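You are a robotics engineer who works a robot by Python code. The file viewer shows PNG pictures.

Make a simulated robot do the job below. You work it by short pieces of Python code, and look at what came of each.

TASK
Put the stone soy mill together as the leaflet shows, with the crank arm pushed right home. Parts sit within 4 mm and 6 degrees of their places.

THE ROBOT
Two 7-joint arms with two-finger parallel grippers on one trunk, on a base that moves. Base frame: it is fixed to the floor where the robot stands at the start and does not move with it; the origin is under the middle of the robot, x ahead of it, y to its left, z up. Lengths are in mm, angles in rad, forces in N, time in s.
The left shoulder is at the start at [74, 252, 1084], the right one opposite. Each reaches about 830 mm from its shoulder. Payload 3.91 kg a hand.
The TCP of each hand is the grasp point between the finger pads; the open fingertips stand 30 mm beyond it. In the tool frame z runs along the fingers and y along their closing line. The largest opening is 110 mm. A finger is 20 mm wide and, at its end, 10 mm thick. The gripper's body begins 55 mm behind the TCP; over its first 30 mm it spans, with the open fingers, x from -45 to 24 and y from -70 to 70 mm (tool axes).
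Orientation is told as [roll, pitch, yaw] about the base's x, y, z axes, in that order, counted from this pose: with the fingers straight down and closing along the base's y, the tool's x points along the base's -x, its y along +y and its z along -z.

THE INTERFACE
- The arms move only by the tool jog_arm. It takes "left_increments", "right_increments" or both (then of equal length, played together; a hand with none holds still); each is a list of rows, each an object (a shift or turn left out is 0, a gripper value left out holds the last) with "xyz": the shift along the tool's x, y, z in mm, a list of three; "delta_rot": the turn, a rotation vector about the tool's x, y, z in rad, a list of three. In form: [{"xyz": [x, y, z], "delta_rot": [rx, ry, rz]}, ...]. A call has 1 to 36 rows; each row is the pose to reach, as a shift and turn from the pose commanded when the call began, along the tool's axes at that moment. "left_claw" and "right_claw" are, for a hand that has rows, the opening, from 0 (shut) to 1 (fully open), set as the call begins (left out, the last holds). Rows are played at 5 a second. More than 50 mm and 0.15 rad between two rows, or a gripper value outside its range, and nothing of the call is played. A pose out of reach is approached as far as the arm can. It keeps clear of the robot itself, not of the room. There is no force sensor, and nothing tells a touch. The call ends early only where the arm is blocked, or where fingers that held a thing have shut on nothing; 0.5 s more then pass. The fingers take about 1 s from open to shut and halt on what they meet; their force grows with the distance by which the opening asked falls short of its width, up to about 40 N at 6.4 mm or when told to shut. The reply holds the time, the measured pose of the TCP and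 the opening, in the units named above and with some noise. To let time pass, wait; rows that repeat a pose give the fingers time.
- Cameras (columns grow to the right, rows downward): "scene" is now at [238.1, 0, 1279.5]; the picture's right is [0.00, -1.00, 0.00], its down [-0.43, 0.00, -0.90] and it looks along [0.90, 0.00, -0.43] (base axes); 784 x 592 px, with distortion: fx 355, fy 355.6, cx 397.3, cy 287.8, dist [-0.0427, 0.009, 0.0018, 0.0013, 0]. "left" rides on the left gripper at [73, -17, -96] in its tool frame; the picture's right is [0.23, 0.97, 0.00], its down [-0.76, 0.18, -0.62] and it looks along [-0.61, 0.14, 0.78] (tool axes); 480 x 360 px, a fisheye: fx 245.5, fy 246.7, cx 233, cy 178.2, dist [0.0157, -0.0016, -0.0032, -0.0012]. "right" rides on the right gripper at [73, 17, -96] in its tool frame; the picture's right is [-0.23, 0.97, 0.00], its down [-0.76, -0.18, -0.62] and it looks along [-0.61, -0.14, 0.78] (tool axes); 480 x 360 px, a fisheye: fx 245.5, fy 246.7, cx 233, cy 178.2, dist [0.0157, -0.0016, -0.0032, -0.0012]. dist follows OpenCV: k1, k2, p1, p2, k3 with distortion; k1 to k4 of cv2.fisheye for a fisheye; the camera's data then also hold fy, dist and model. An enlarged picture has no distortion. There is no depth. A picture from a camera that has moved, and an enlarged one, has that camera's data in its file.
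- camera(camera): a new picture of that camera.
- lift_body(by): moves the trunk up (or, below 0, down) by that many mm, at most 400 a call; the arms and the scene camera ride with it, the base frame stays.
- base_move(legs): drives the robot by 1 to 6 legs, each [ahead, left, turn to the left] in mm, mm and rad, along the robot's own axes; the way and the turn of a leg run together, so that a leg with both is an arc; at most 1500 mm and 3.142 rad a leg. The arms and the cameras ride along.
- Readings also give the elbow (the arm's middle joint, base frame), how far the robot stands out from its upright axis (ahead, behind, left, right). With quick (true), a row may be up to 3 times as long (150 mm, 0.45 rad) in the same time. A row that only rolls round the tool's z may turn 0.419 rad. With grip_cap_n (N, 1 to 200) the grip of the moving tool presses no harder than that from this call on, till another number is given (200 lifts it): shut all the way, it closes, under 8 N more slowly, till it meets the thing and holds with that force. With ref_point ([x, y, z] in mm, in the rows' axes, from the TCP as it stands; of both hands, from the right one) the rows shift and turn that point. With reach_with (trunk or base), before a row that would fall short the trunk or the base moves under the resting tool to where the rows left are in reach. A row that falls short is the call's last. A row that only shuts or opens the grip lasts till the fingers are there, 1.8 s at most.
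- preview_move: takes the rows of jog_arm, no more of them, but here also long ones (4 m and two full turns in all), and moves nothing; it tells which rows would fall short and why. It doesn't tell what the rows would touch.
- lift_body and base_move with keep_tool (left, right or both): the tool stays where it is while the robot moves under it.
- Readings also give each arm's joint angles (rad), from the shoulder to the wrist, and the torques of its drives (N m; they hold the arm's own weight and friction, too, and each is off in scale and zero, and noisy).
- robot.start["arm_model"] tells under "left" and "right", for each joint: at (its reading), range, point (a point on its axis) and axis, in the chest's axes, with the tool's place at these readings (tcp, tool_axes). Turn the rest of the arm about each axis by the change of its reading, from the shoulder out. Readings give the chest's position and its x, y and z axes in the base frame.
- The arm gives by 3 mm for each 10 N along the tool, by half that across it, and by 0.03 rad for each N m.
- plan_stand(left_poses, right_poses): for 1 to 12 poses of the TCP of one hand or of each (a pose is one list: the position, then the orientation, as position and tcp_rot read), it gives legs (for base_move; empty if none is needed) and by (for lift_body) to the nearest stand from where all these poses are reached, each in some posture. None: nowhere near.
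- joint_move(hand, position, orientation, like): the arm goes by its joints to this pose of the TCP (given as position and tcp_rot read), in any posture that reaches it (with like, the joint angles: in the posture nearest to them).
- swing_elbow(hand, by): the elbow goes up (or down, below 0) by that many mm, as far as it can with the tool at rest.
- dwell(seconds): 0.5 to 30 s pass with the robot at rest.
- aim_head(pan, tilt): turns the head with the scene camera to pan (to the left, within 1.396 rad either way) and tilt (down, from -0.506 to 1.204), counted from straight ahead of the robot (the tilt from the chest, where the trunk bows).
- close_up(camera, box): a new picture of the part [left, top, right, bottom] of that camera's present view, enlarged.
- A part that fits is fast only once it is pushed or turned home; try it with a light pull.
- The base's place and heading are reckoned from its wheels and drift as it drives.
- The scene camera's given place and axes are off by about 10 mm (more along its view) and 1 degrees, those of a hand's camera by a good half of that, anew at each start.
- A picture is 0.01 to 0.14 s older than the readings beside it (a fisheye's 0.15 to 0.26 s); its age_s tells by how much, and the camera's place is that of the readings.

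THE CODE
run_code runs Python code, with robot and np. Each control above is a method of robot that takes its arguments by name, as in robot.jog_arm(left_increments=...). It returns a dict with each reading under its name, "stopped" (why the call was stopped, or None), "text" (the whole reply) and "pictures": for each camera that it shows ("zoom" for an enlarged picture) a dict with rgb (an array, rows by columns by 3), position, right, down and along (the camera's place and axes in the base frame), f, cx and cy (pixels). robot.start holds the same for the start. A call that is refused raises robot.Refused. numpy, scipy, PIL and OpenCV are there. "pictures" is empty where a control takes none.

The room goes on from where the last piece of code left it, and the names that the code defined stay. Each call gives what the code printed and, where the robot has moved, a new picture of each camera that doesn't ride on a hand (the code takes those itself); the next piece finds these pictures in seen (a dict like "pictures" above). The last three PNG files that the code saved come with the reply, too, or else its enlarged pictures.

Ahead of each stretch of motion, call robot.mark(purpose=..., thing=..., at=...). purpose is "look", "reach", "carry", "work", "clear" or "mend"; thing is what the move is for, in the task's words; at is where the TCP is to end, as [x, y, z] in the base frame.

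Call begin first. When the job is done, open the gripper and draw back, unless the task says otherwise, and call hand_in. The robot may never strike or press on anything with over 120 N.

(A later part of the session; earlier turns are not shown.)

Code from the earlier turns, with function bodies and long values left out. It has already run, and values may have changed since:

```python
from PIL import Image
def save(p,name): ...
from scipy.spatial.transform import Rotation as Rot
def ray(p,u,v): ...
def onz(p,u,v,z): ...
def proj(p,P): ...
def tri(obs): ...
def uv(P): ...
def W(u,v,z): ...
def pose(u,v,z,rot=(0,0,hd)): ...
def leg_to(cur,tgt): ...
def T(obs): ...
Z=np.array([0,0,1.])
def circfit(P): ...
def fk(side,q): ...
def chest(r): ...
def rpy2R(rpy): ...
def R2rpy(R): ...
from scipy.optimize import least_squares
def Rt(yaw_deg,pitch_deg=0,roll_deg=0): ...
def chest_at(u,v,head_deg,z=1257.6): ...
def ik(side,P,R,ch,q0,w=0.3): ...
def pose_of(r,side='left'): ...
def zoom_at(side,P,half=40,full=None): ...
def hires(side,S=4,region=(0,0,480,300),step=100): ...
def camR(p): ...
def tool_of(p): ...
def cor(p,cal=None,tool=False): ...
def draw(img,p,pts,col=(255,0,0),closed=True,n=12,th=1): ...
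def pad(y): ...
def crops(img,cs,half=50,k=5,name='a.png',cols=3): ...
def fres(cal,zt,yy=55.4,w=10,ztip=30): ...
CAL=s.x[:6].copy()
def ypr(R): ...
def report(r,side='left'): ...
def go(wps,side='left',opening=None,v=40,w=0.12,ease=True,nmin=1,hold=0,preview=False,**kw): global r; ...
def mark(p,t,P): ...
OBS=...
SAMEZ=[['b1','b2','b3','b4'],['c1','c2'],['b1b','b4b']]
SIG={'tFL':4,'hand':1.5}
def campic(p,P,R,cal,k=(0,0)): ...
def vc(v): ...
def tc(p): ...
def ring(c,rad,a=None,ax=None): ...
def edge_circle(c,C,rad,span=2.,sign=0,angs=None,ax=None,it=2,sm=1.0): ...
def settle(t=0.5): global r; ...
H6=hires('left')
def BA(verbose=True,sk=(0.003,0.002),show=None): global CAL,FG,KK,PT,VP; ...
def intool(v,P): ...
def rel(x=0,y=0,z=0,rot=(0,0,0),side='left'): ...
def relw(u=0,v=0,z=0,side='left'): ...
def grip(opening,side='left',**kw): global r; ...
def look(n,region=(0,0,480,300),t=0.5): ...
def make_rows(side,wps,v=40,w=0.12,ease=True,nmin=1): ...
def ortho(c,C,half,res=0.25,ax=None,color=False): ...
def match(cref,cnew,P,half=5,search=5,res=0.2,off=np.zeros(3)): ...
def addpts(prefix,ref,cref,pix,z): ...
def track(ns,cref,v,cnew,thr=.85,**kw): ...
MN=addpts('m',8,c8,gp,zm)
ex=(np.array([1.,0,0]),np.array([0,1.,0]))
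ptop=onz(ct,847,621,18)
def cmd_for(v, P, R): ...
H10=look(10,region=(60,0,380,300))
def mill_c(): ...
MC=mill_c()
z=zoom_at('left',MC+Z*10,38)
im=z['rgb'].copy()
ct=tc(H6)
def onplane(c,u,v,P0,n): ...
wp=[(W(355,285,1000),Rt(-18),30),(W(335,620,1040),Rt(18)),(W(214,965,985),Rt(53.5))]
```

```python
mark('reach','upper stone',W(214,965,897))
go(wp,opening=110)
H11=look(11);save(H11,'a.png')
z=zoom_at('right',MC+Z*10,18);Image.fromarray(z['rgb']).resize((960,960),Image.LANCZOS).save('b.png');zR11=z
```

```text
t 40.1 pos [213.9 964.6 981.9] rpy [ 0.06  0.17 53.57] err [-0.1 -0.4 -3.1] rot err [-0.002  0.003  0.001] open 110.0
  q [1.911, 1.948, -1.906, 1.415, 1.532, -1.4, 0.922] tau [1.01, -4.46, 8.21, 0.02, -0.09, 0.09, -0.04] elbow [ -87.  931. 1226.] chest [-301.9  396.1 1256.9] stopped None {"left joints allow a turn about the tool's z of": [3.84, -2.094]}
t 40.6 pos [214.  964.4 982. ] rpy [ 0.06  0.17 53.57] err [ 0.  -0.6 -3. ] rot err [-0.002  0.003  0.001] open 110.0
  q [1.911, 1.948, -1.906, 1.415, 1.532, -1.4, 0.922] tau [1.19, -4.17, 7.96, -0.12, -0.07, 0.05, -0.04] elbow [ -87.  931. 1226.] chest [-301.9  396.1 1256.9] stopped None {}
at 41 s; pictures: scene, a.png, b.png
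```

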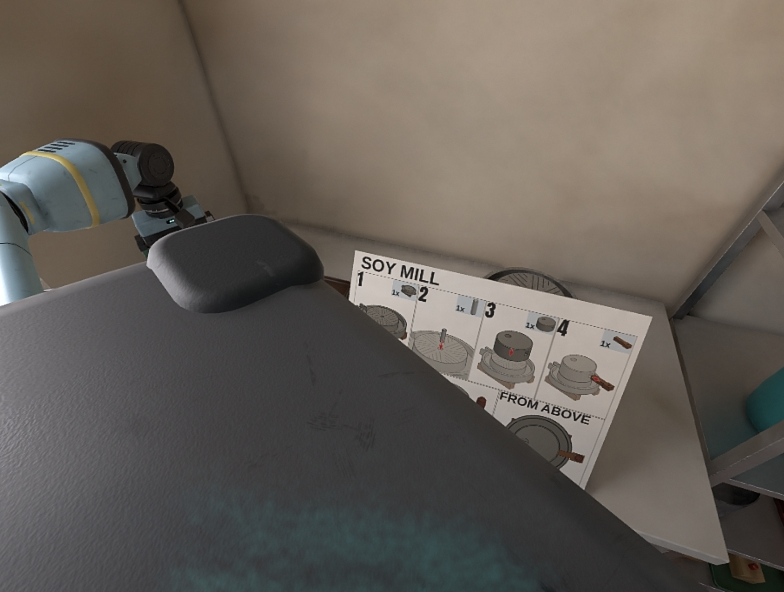

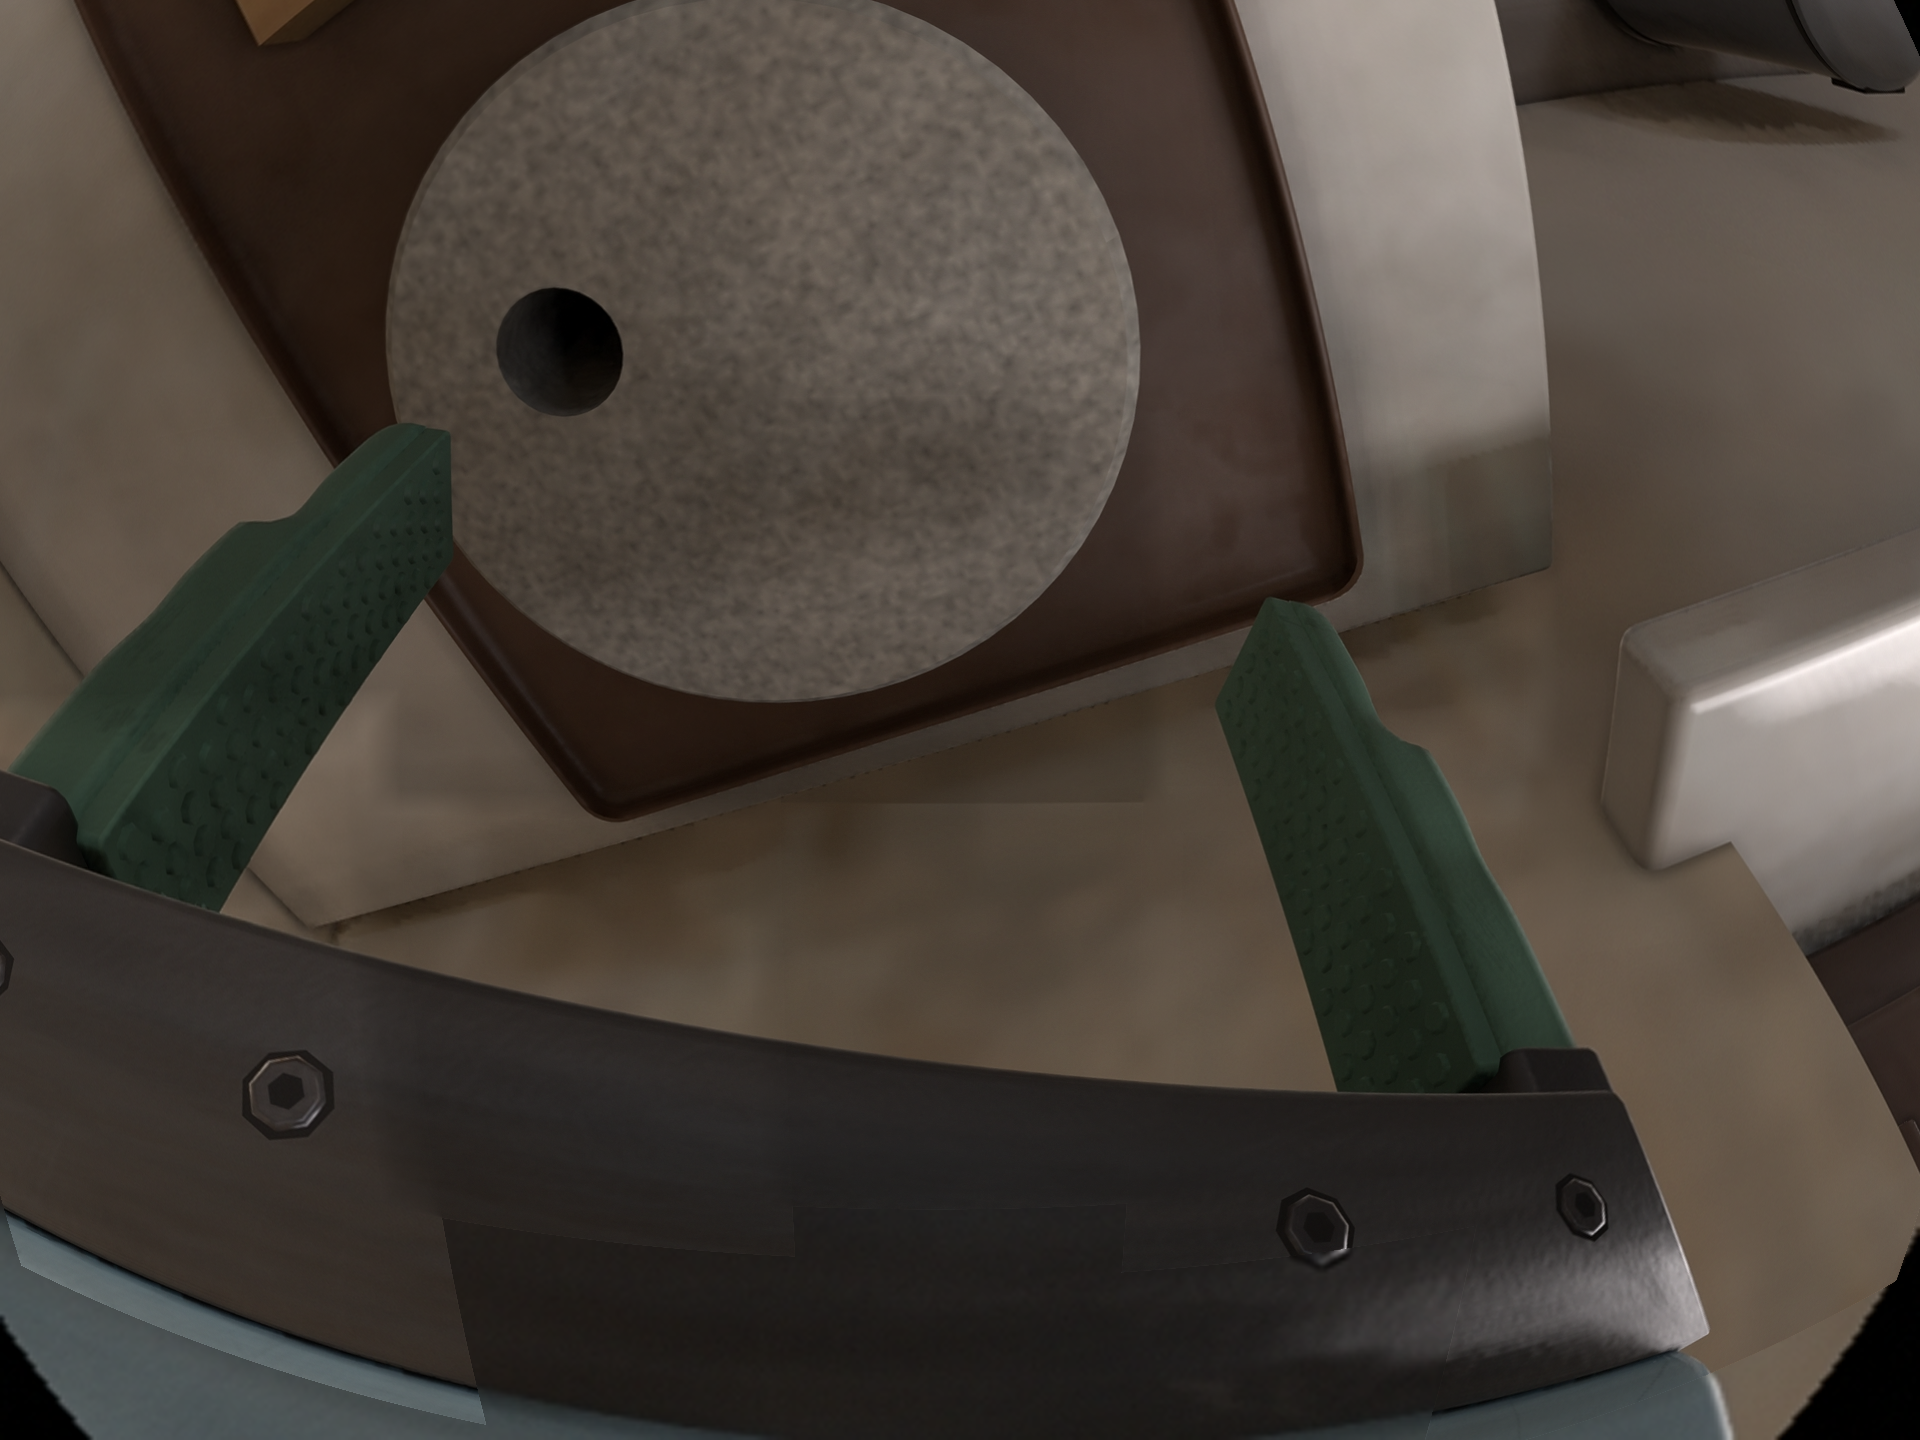

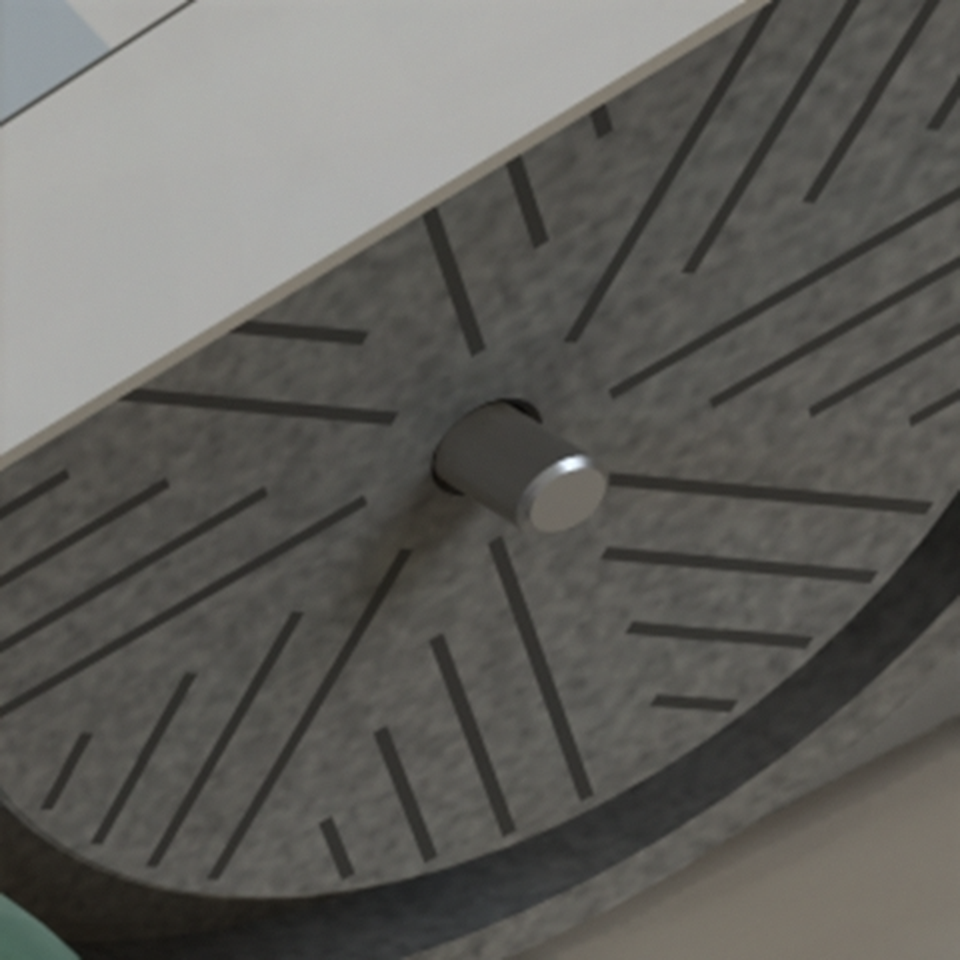

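```python
c11=cor(H11);zs=PT['feed'][2]
C0=onz(c11,770,375,zs)
pix=[tuple(q) for rad,n in((55,12),(12,3)) for q in proj(c11,ring(C0,rad,np.linspace(0,2*np.pi,n,endpoint=False)))]
SN=addpts('s',11,c11,pix,zs);SAMEZ.append(SN+['feed'])
for v in(4,6): track(SN,c11,v,vc(v),thr=.6,half=8,search=5,res=.3)
OBS['feed'][11]=(560,352.5);OBS['b3'][11]=(259,45);SIG['b3']=.8;OBS['tFL'][11]=(1551,568)
BA(show=['feed','s0','m0'])
c11=vc(11);zs=PT['s0'][2]
fh=edge_circle(c11,PT['feed']*[1,1,0]+zs*Z,13,sign=1);print('feed',uv(fh[0]),fh[1:])
st=edge_circle(c11,W(233,951,zs-2.5),75,span=3,sign=-1,angs=np.arange(-100,200,4));print('stone',uv(st[0]),st[1:])
d=uv(fh[0])-uv(st[0]);print(d,np.hypot(*d[:2]),np.degrees(np.arctan2(d[1],d[0])))
print('in tool',intool(11,fh[0]),intool(11,st[0]))
c6=vc(6);im=H6['rgb'].copy()
for dz,rad in((2.5,72.5),(0,75),(824.5-zs+2.5,75)): draw(im,c6,ring(st[0]+dz*Z,rad),n=2)
Image.fromarray(im[350:1100,1150:1900]).resize((1500,1500),Image.LANCZOS).save('a.png')
```

```text
view 4 matched 13 shift [0.91 1.14 0.  ]
view 6 matched 14 shift [0.76 1.62 0.  ]
cal [-7.3883, 12.7602, 14.5422, -0.0018, 0.0047, -0.0061, -44.2764, 0.5834, 9.7336, -0.0005, 0.0004] sd [0.249, 0.1611, 0.3673, 0.001, 0.0013, 0.001, 0.272, 0.1146, 0.0732, 0.0012, 0.0013] chi2 113.4 341
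('pose', 8) [ 1.5  1.3  1.6  0.4 -0.1 -0.6  0.7  0.5 -2.3  0.5  0.2  0.9]
('pose', 11) [ 0.7 -0.3  2.2  0.2 -1.  -0.6 -1.2  0.8 -0.9  0.2  0.4  0. ]
feed [262.6 928.8 889. ] [0.6 0.5 0.7]
m0 [355.8 279.8 903.4] [0.4 0.4 0.6]
s0 [283.9 951.1 889.1] [0.6 0.4 0.6]
view 8 [ 354.8  280.8 1019.2] [ -0.32   0.06 -19.78]
view 9 [356.2 278.3 945.1] [  0.46  -0.19 -20.04]
view 10 [356.3 278.4 939.8] [  0.42  -0.16 -19.99]
view 11 [213.  964.5 981.4] [ 0.1   0.2  53.57]
feed [262.86  928.862 889.126] (np.float64(12.88055403095905), np.float64(0.02883901674036604))
stone [234.807 951.471 886.626] (np.float64(74.63558264501276), np.float64(0.05302457614386924))
[ 28.053 -22.61    2.5  ] 36.030160641927004 -38.867281851504195
in tool [ -1.255 -61.43   92.148] [ -2.799 -25.436  94.703]
at 41 s; pictures: a.png
```

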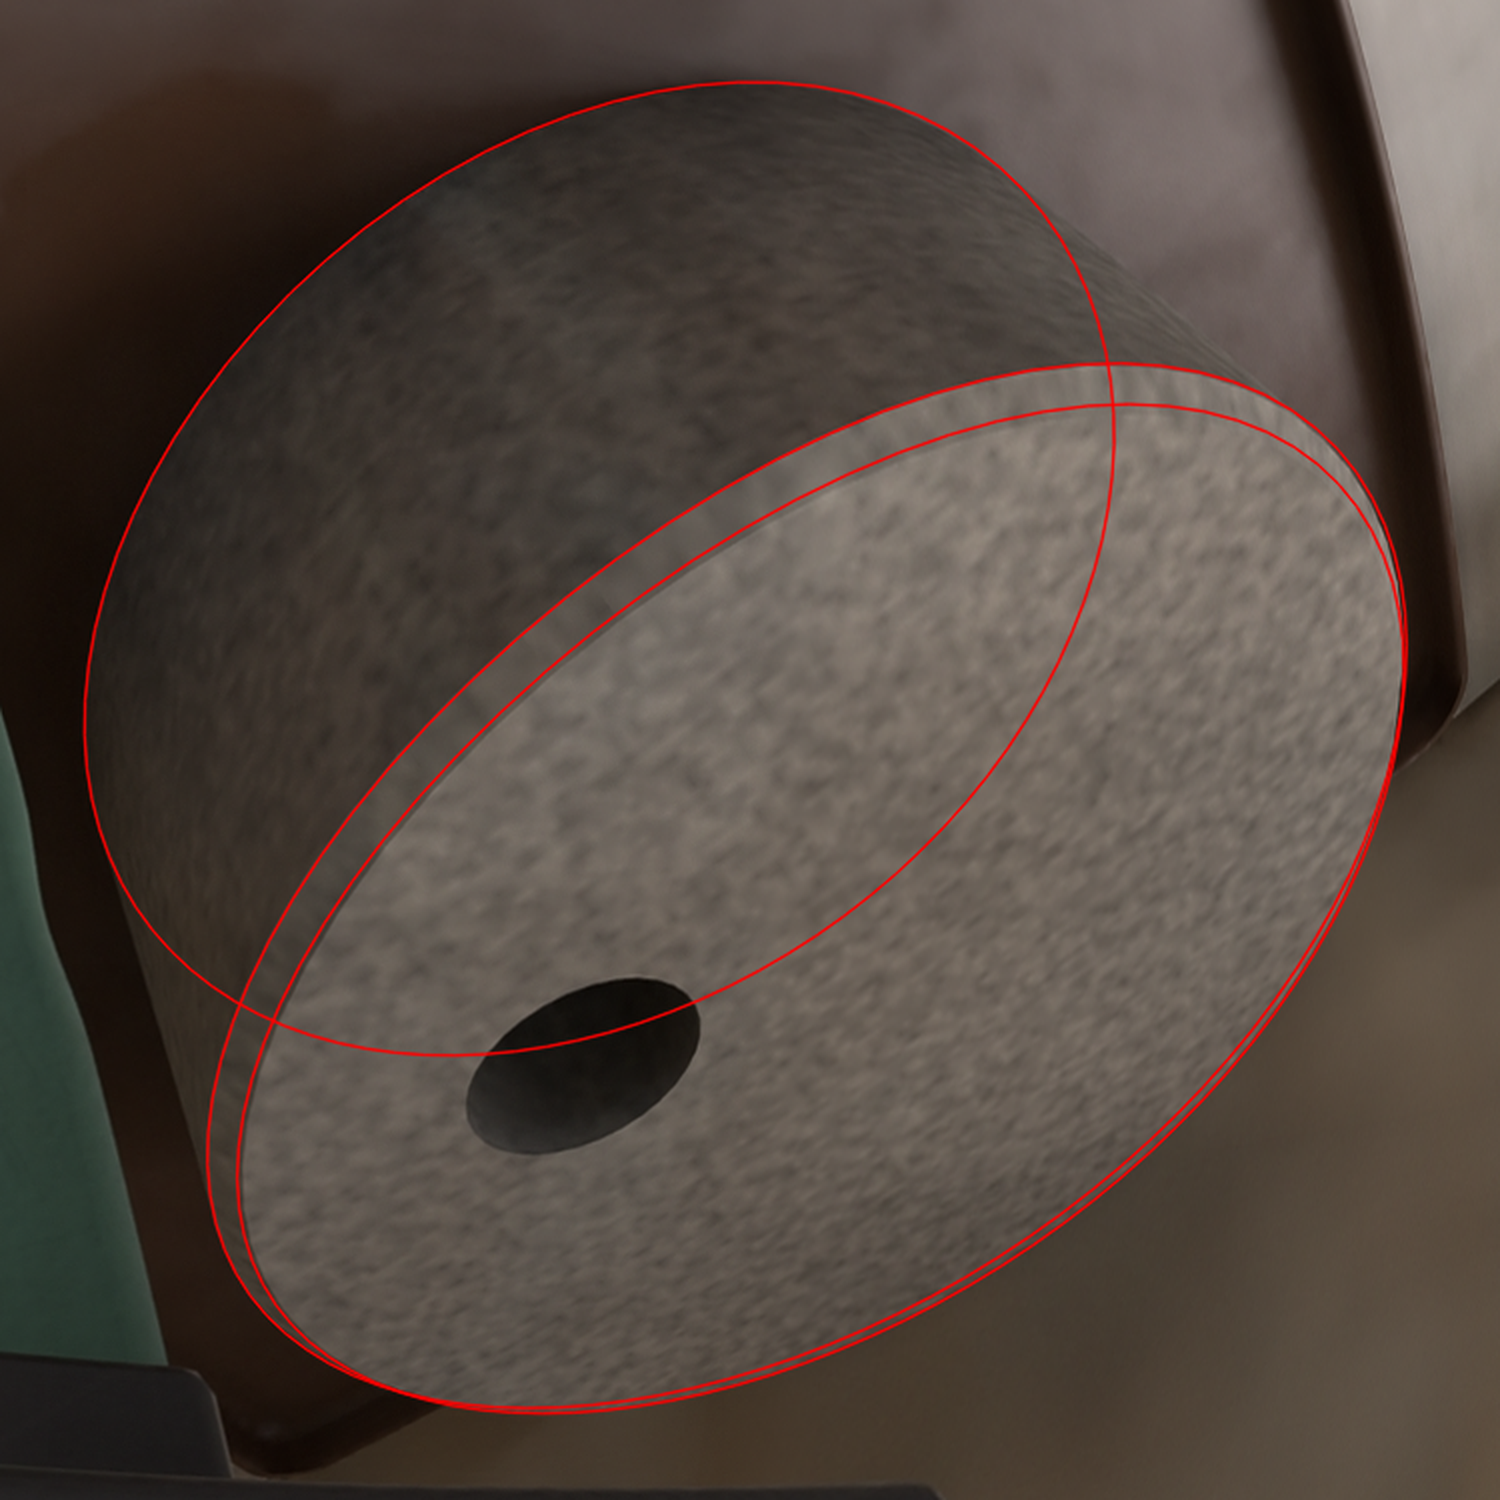

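```python
SC=st[0]+2.5*Z;FH=fh[0];Rg=Rt(51.13)
Pg=FH+Rg@np.array([0,60.0,0])
go([cmd_for(11,Pg+Z*35,Rg)],v=18)
H12=look(12)
track(SN,vc(11),12,cor(H12),thr=.7,half=8,search=5,res=.3);BA(show=['s0'])
c12=vc(12);zs=PT['s0'][2]
def stone_geo(v):
    c=vc(v);zs=PT['s0'][2]
    fh=edge_circle(c,FH*[1,1,0]+zs*Z,13,sign=1);st=edge_circle(c,SC*[1,1,0]+(zs-3)*Z,75,span=3,sign=-1,angs=np.arange(-100,200,4));return fh[0],st[0]+3*Z,fh[1],st[1]
g=stone_geo(11);FH,SC=g[:2];print(g[2:],intool(12,FH),intool(12,SC))
im=H12['rgb'].copy();ct=tc(H12);zz=intool(12,FH)[2]
for s_ in(-1,1): draw(im,ct,[(10,s_*55,zz),(-10,s_*55,zz),(-10,s_*65,zz),(10,s_*65,zz)])
Image.fromarray(im).save('a.png')
```

```text
t 41.8 pos [215.  968.1 925. ] rpy [-0.17 -0.11 51.17] err [-2.1  1.1 -2.7] rot err [-0.002 -0.     0.002] open 110.0
  q [1.951, 1.892, -2.128, 1.33, 1.583, -1.22, 0.855] tau [2.01, -4.68, 7.75, -0.24, -0.16, 0.09, -0.05] elbow [ -74.  924. 1220.] chest [-302.6  395.3 1257.3] stopped None {"left joints allow a turn about the tool's z of": [3.84, -2.094]}
t 42.3 pos [215.3 967.8 925.4] rpy [-0.23 -0.11 51.17] err [-1.9  0.8 -2.3] rot err [-0.003 -0.001  0.002] open 110.0
  q [1.951, 1.894, -2.126, 1.332, 1.581, -1.22, 0.855] tau [1.88, -4.23, 7.5, -0.2, -0.1, 0.06, -0.06] elbow [ -74.  924. 1220.] chest [-302.5  395.3 1257.3] stopped None {}
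view 12 matched 8 shift [-1.45  0.63  0.  ]
cal [-7.3912, 12.7287, 14.531, -0.0018, 0.0048, -0.0065, -44.282, 0.5856, 9.7333, -0.0005, 0.0004] sd [0.2475, 0.1583, 0.3637, 0.0009, 0.0012, 0.0009, 0.2709, 0.1145, 0.0725, 0.0012, 0.0013] chi2 120.9 363
('pose', 8) [ 1.4  1.3  1.6  0.4 -0.1 -0.6  0.6  0.6 -2.3  0.5  0.2  0.9]
s0 [283.7 951.4 888.9] [0.5 0.4 0.6]
view 9 [356.2 278.3 945.1] [  0.46  -0.19 -20.04]
view 10 [356.3 278.4 939.8] [  0.42  -0.16 -19.98]
view 11 [212.7 964.7 981.4] [ 0.11  0.21 53.57]
view 12 [215.5 967.9 925.4] [-0.12 -0.08 51.23]
(np.float64(12.893804611963132), np.float64(74.92552254682622)) [  0.844 -60.99   36.665] [  0.61  -24.964  36.591]
at 42 s; pictures: scene, a.png
```

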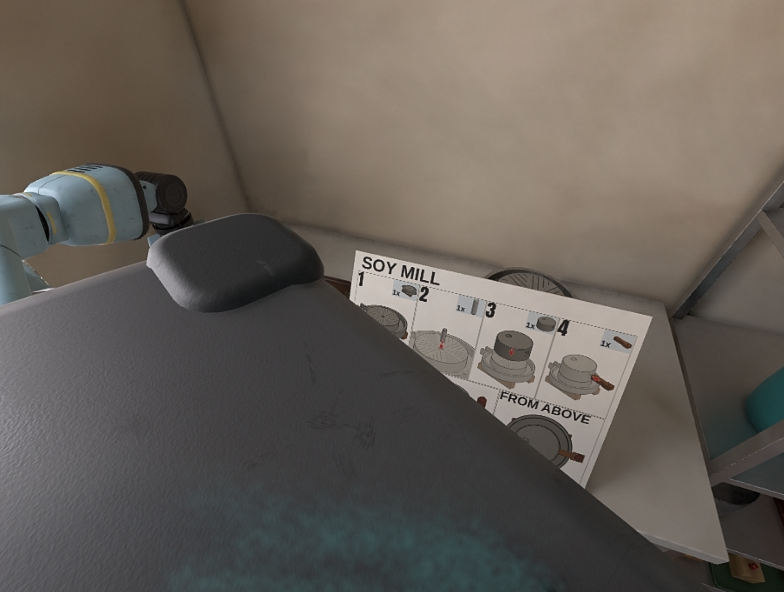

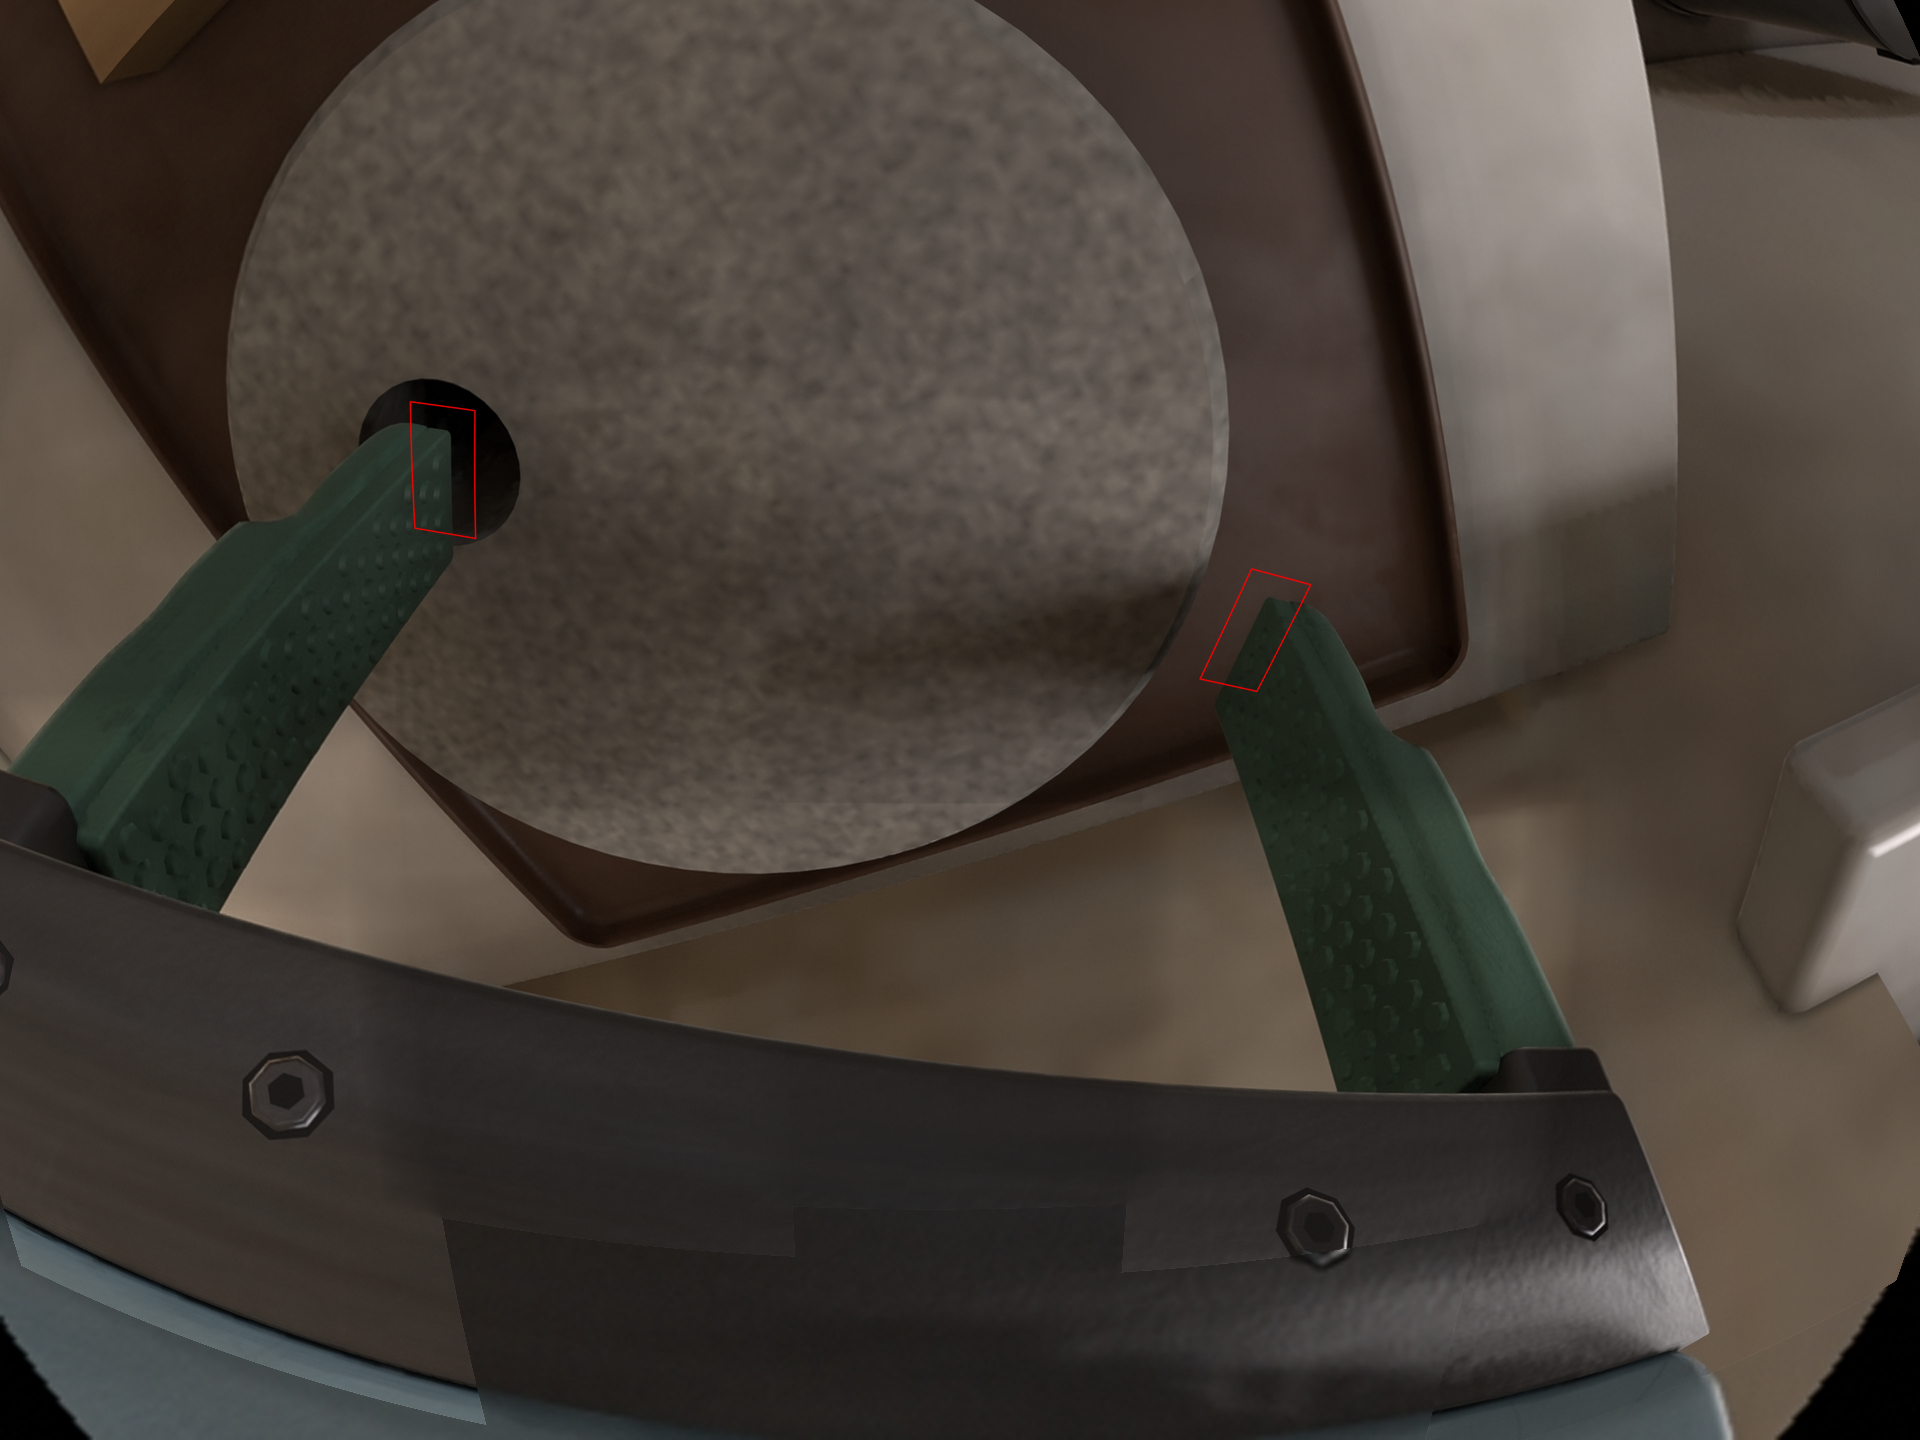

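```python
go([rel(0.85,-1.2,5)+(4,),rel(0.85,-1.2,30.5)+(7,)],ease=False)
H13=look(13)
track(SN,vc(11),13,cor(H13),thr=.7,half=8,search=5,res=.3);BA(show=['s0'])
g=stone_geo(11);FH,SC=g[:2];print(g[2:],intool(13,FH),intool(13,SC))
save(H13,'a.png')
```

```text
t 43.7 pos [217.2 965.3 895.4] rpy [-0.17 -0.06 50.99] err [-0.5 -0.3 -1.8] rot err [-0.003  0.001 -0.001] open 110.0
  q [1.955, 1.847, -2.25, 1.292, 1.641, -1.11, 0.848] tau [2.72, -4.33, 7.54, -0.68, -0.23, 0.04, 0.04] elbow [ -57.  922. 1219.] chest [-302.4  395.3 1257.3] stopped None {"left joints allow a turn about the tool's z of": [3.84, -2.094]}
t 44.2 pos [217.2 965.2 895.6] rpy [-0.23 -0.17 51.11] err [-0.5 -0.5 -1.6] rot err [-0.002 -0.002  0.001] open 110.0
  q [1.955, 1.848, -2.248, 1.293, 1.639, -1.112, 0.848] tau [2.25, -4.19, 6.93, -0.98, -0.07, 0.06, -0.05] elbow [ -58.  924. 1221.] chest [-302.5  395.3 1257.3] stopped None {}
view 13 matched 9 shift [-1.35  0.36  0.  ]
cal [-7.3722, 12.7045, 14.4931, -0.0019, 0.0048, -0.0066, -44.2971, 0.5864, 9.7342, -0.0002, 0.0003] sd [0.2464, 0.1557, 0.361, 0.0009, 0.0012, 0.0009, 0.2702, 0.1144, 0.0724, 0.0011, 0.0013] chi2 134.1 387
('pose', 8) [ 1.4  1.3  1.6  0.4 -0.1 -0.6  0.6  0.6 -2.3  0.6  0.2  0.9]
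s0 [283.8 951.4 888.7] [0.5 0.3 0.5]
view 10 [356.3 278.4 939.8] [  0.42  -0.16 -19.98]
view 11 [212.7 964.7 981.3] [ 0.1   0.2  53.56]
view 12 [215.6 968.  925.3] [-0.14 -0.09 51.22]
view 13 [215.8 965.3 896. ] [-0.14 -0.12 51.22]
(np.float64(12.898955812109508), np.float64(74.95282167609653)) [ -1.171 -59.209   7.368] [ -1.397 -23.173   7.282]
at 44 s; pictures: scene, a.png
```

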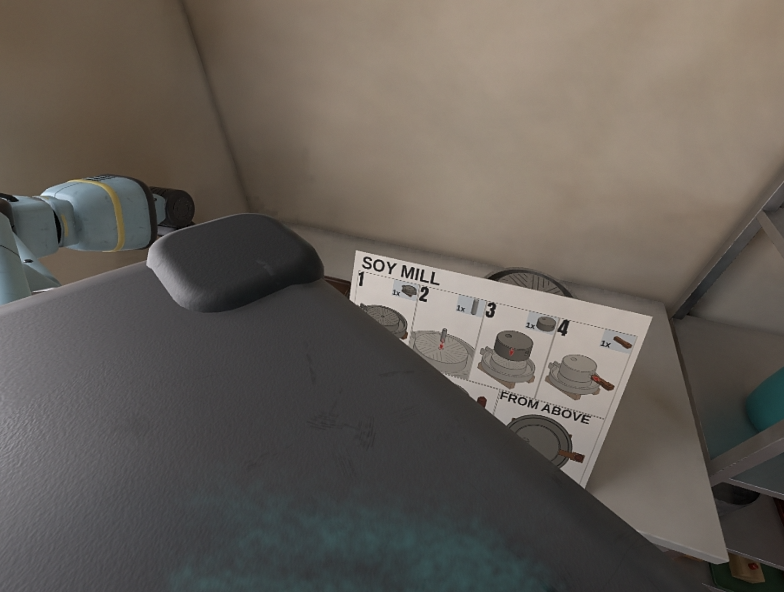

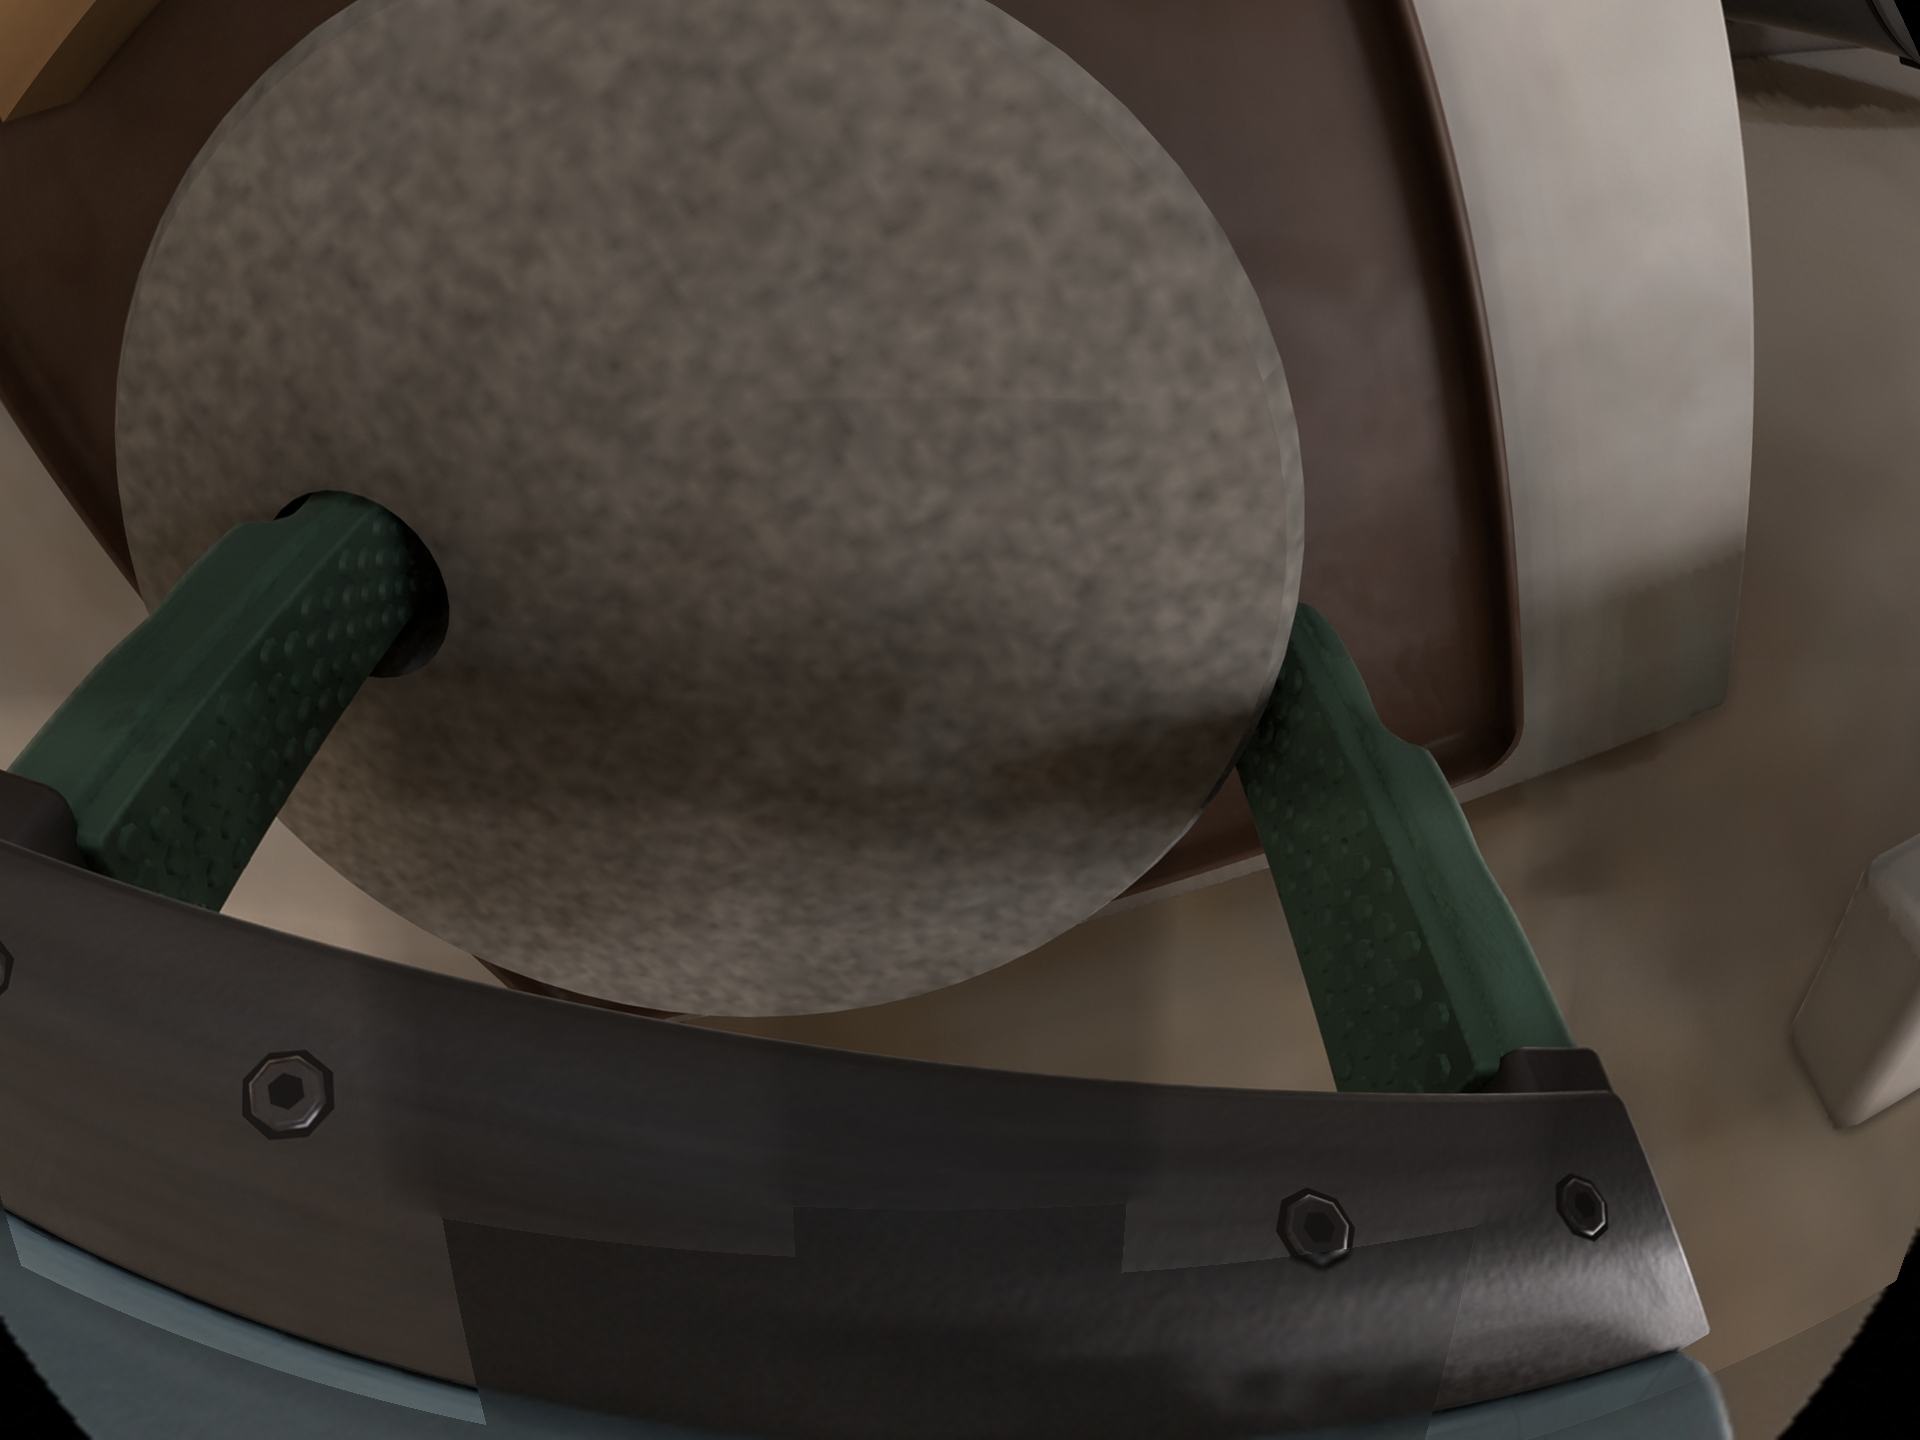

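```python
go([rel(-1.0,0.2,1.0)],opening=0,ease=False,hold=4)
mark('carry','upper stone',W(357,303,975))
go([relw(z=22)],v=5)
H14=look(14)
save(H14,'a.png')
# stone pose in the tool frame from its top texture
def stone_in_tool(H,guess=None):
    Pg,Rg_=VP[13] if guess is None else guess
    for it in range(2):
        c=campic(H,Pg,Rg_,CAL,KK);X=[];Q=[]
        for P in SP:
            q,m,d=match(vc(13),c,P,half=7,search=6 if it==0 else 2,res=.25)
            if m>.75: X.append(P);Q.append(q)
        X=np.array(X);Q=np.array(Q)
        f=lambda x:(proj(campic(H,Pg+x[:3],Rot.from_rotvec(x[3:]).as_matrix()@Rg_,CAL,KK),X)-Q).ravel()
        s=least_squares(f,np.zeros(6),x_scale=[1,1,1,.01,.01,.01],loss='soft_l1');Pg=Pg+s.x[:3];Rg_=Rot.from_rotvec(s.x[3:]).as_matrix()@Rg_
    top=Rg_.T@(SC-Pg);axis=Rg_.T@(-Z);fd=Rg_.T@(FH-SC)/36
    print(len(X),'rms',s.fun.std().round(2),'top',top.round(2),'bottom',(top+65*axis).round(2),'axis',axis.round(4).tolist(),'feed dir',fd.round(3))
    return Pg,Rg_
SP=[VP[13][0]+VP[13][1]@np.array([x,y,7.3]) for x in(45,22,0,-22,-45) for y in(-70,-45,-23,0,22) if np.hypot(x,y+23)<62 and not(y<-30 and x<20)]
SP=[p*[1,1,0]+SC[2]*Z for p in SP]
g14=stone_in_tool(H14)
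```

```text
t 45.3 pos [215.8 965.9 896.5] rpy [-0.23 -0.17 51.17] err [-2.3 -0.6  0.3] rot err [-0.002 -0.002  0.002] open 102.2
  q [1.955, 1.845, -2.251, 1.288, 1.644, -1.108, 0.846] tau [2.76, -4.98, 7.02, -1.01, -0.01, 0.09, -0.04] elbow [ -59.  923. 1222.] chest [-302.5  395.3 1257.3] stopped None {"left joints allow a turn about the tool's z of": [3.84, -2.094]}
t 47.0 pos [215.7 967.3 906.5] rpy [ 1.38  0.17 51.22] err [ -2.4   0.7 -11.7] rot err [0.011 0.024 0.003] open 102.2
  q [1.962, 1.862, -2.199, 1.309, 1.597, -1.182, 0.866] tau [10.34, -8.33, 18.14, -0.64, 0.43, 0.55, -0.09] elbow [ -66.  924. 1217.] chest [-299.9  398.3 1256.6] stopped None {"left joints allow a turn about the tool's z of": [3.84, -2.094]}
t 47.5 pos [217.5 967.5 907.1] rpy [ 1.2   0.06 51.11] err [ -0.6   0.9 -11.1] rot err [0.011 0.02  0.001] open 102.2
  q [1.962, 1.861, -2.201, 1.309, 1.597, -1.18, 0.866] tau [9.7, -8.2, 17.22, -1.23, 0.37, 0.39, -0.04] elbow [ -63.  922. 1220.] chest [-300.1  398.5 1256.9] stopped None {}
15 rms 0.41 top [ -0.5  -23.87   6.57] bottom [ -0.44 -23.67  71.57] axis [0.0008, 0.003, 1.0] feed dir [ 0.012 -1.001  0.003]
at 49 s; pictures: scene, a.png
```

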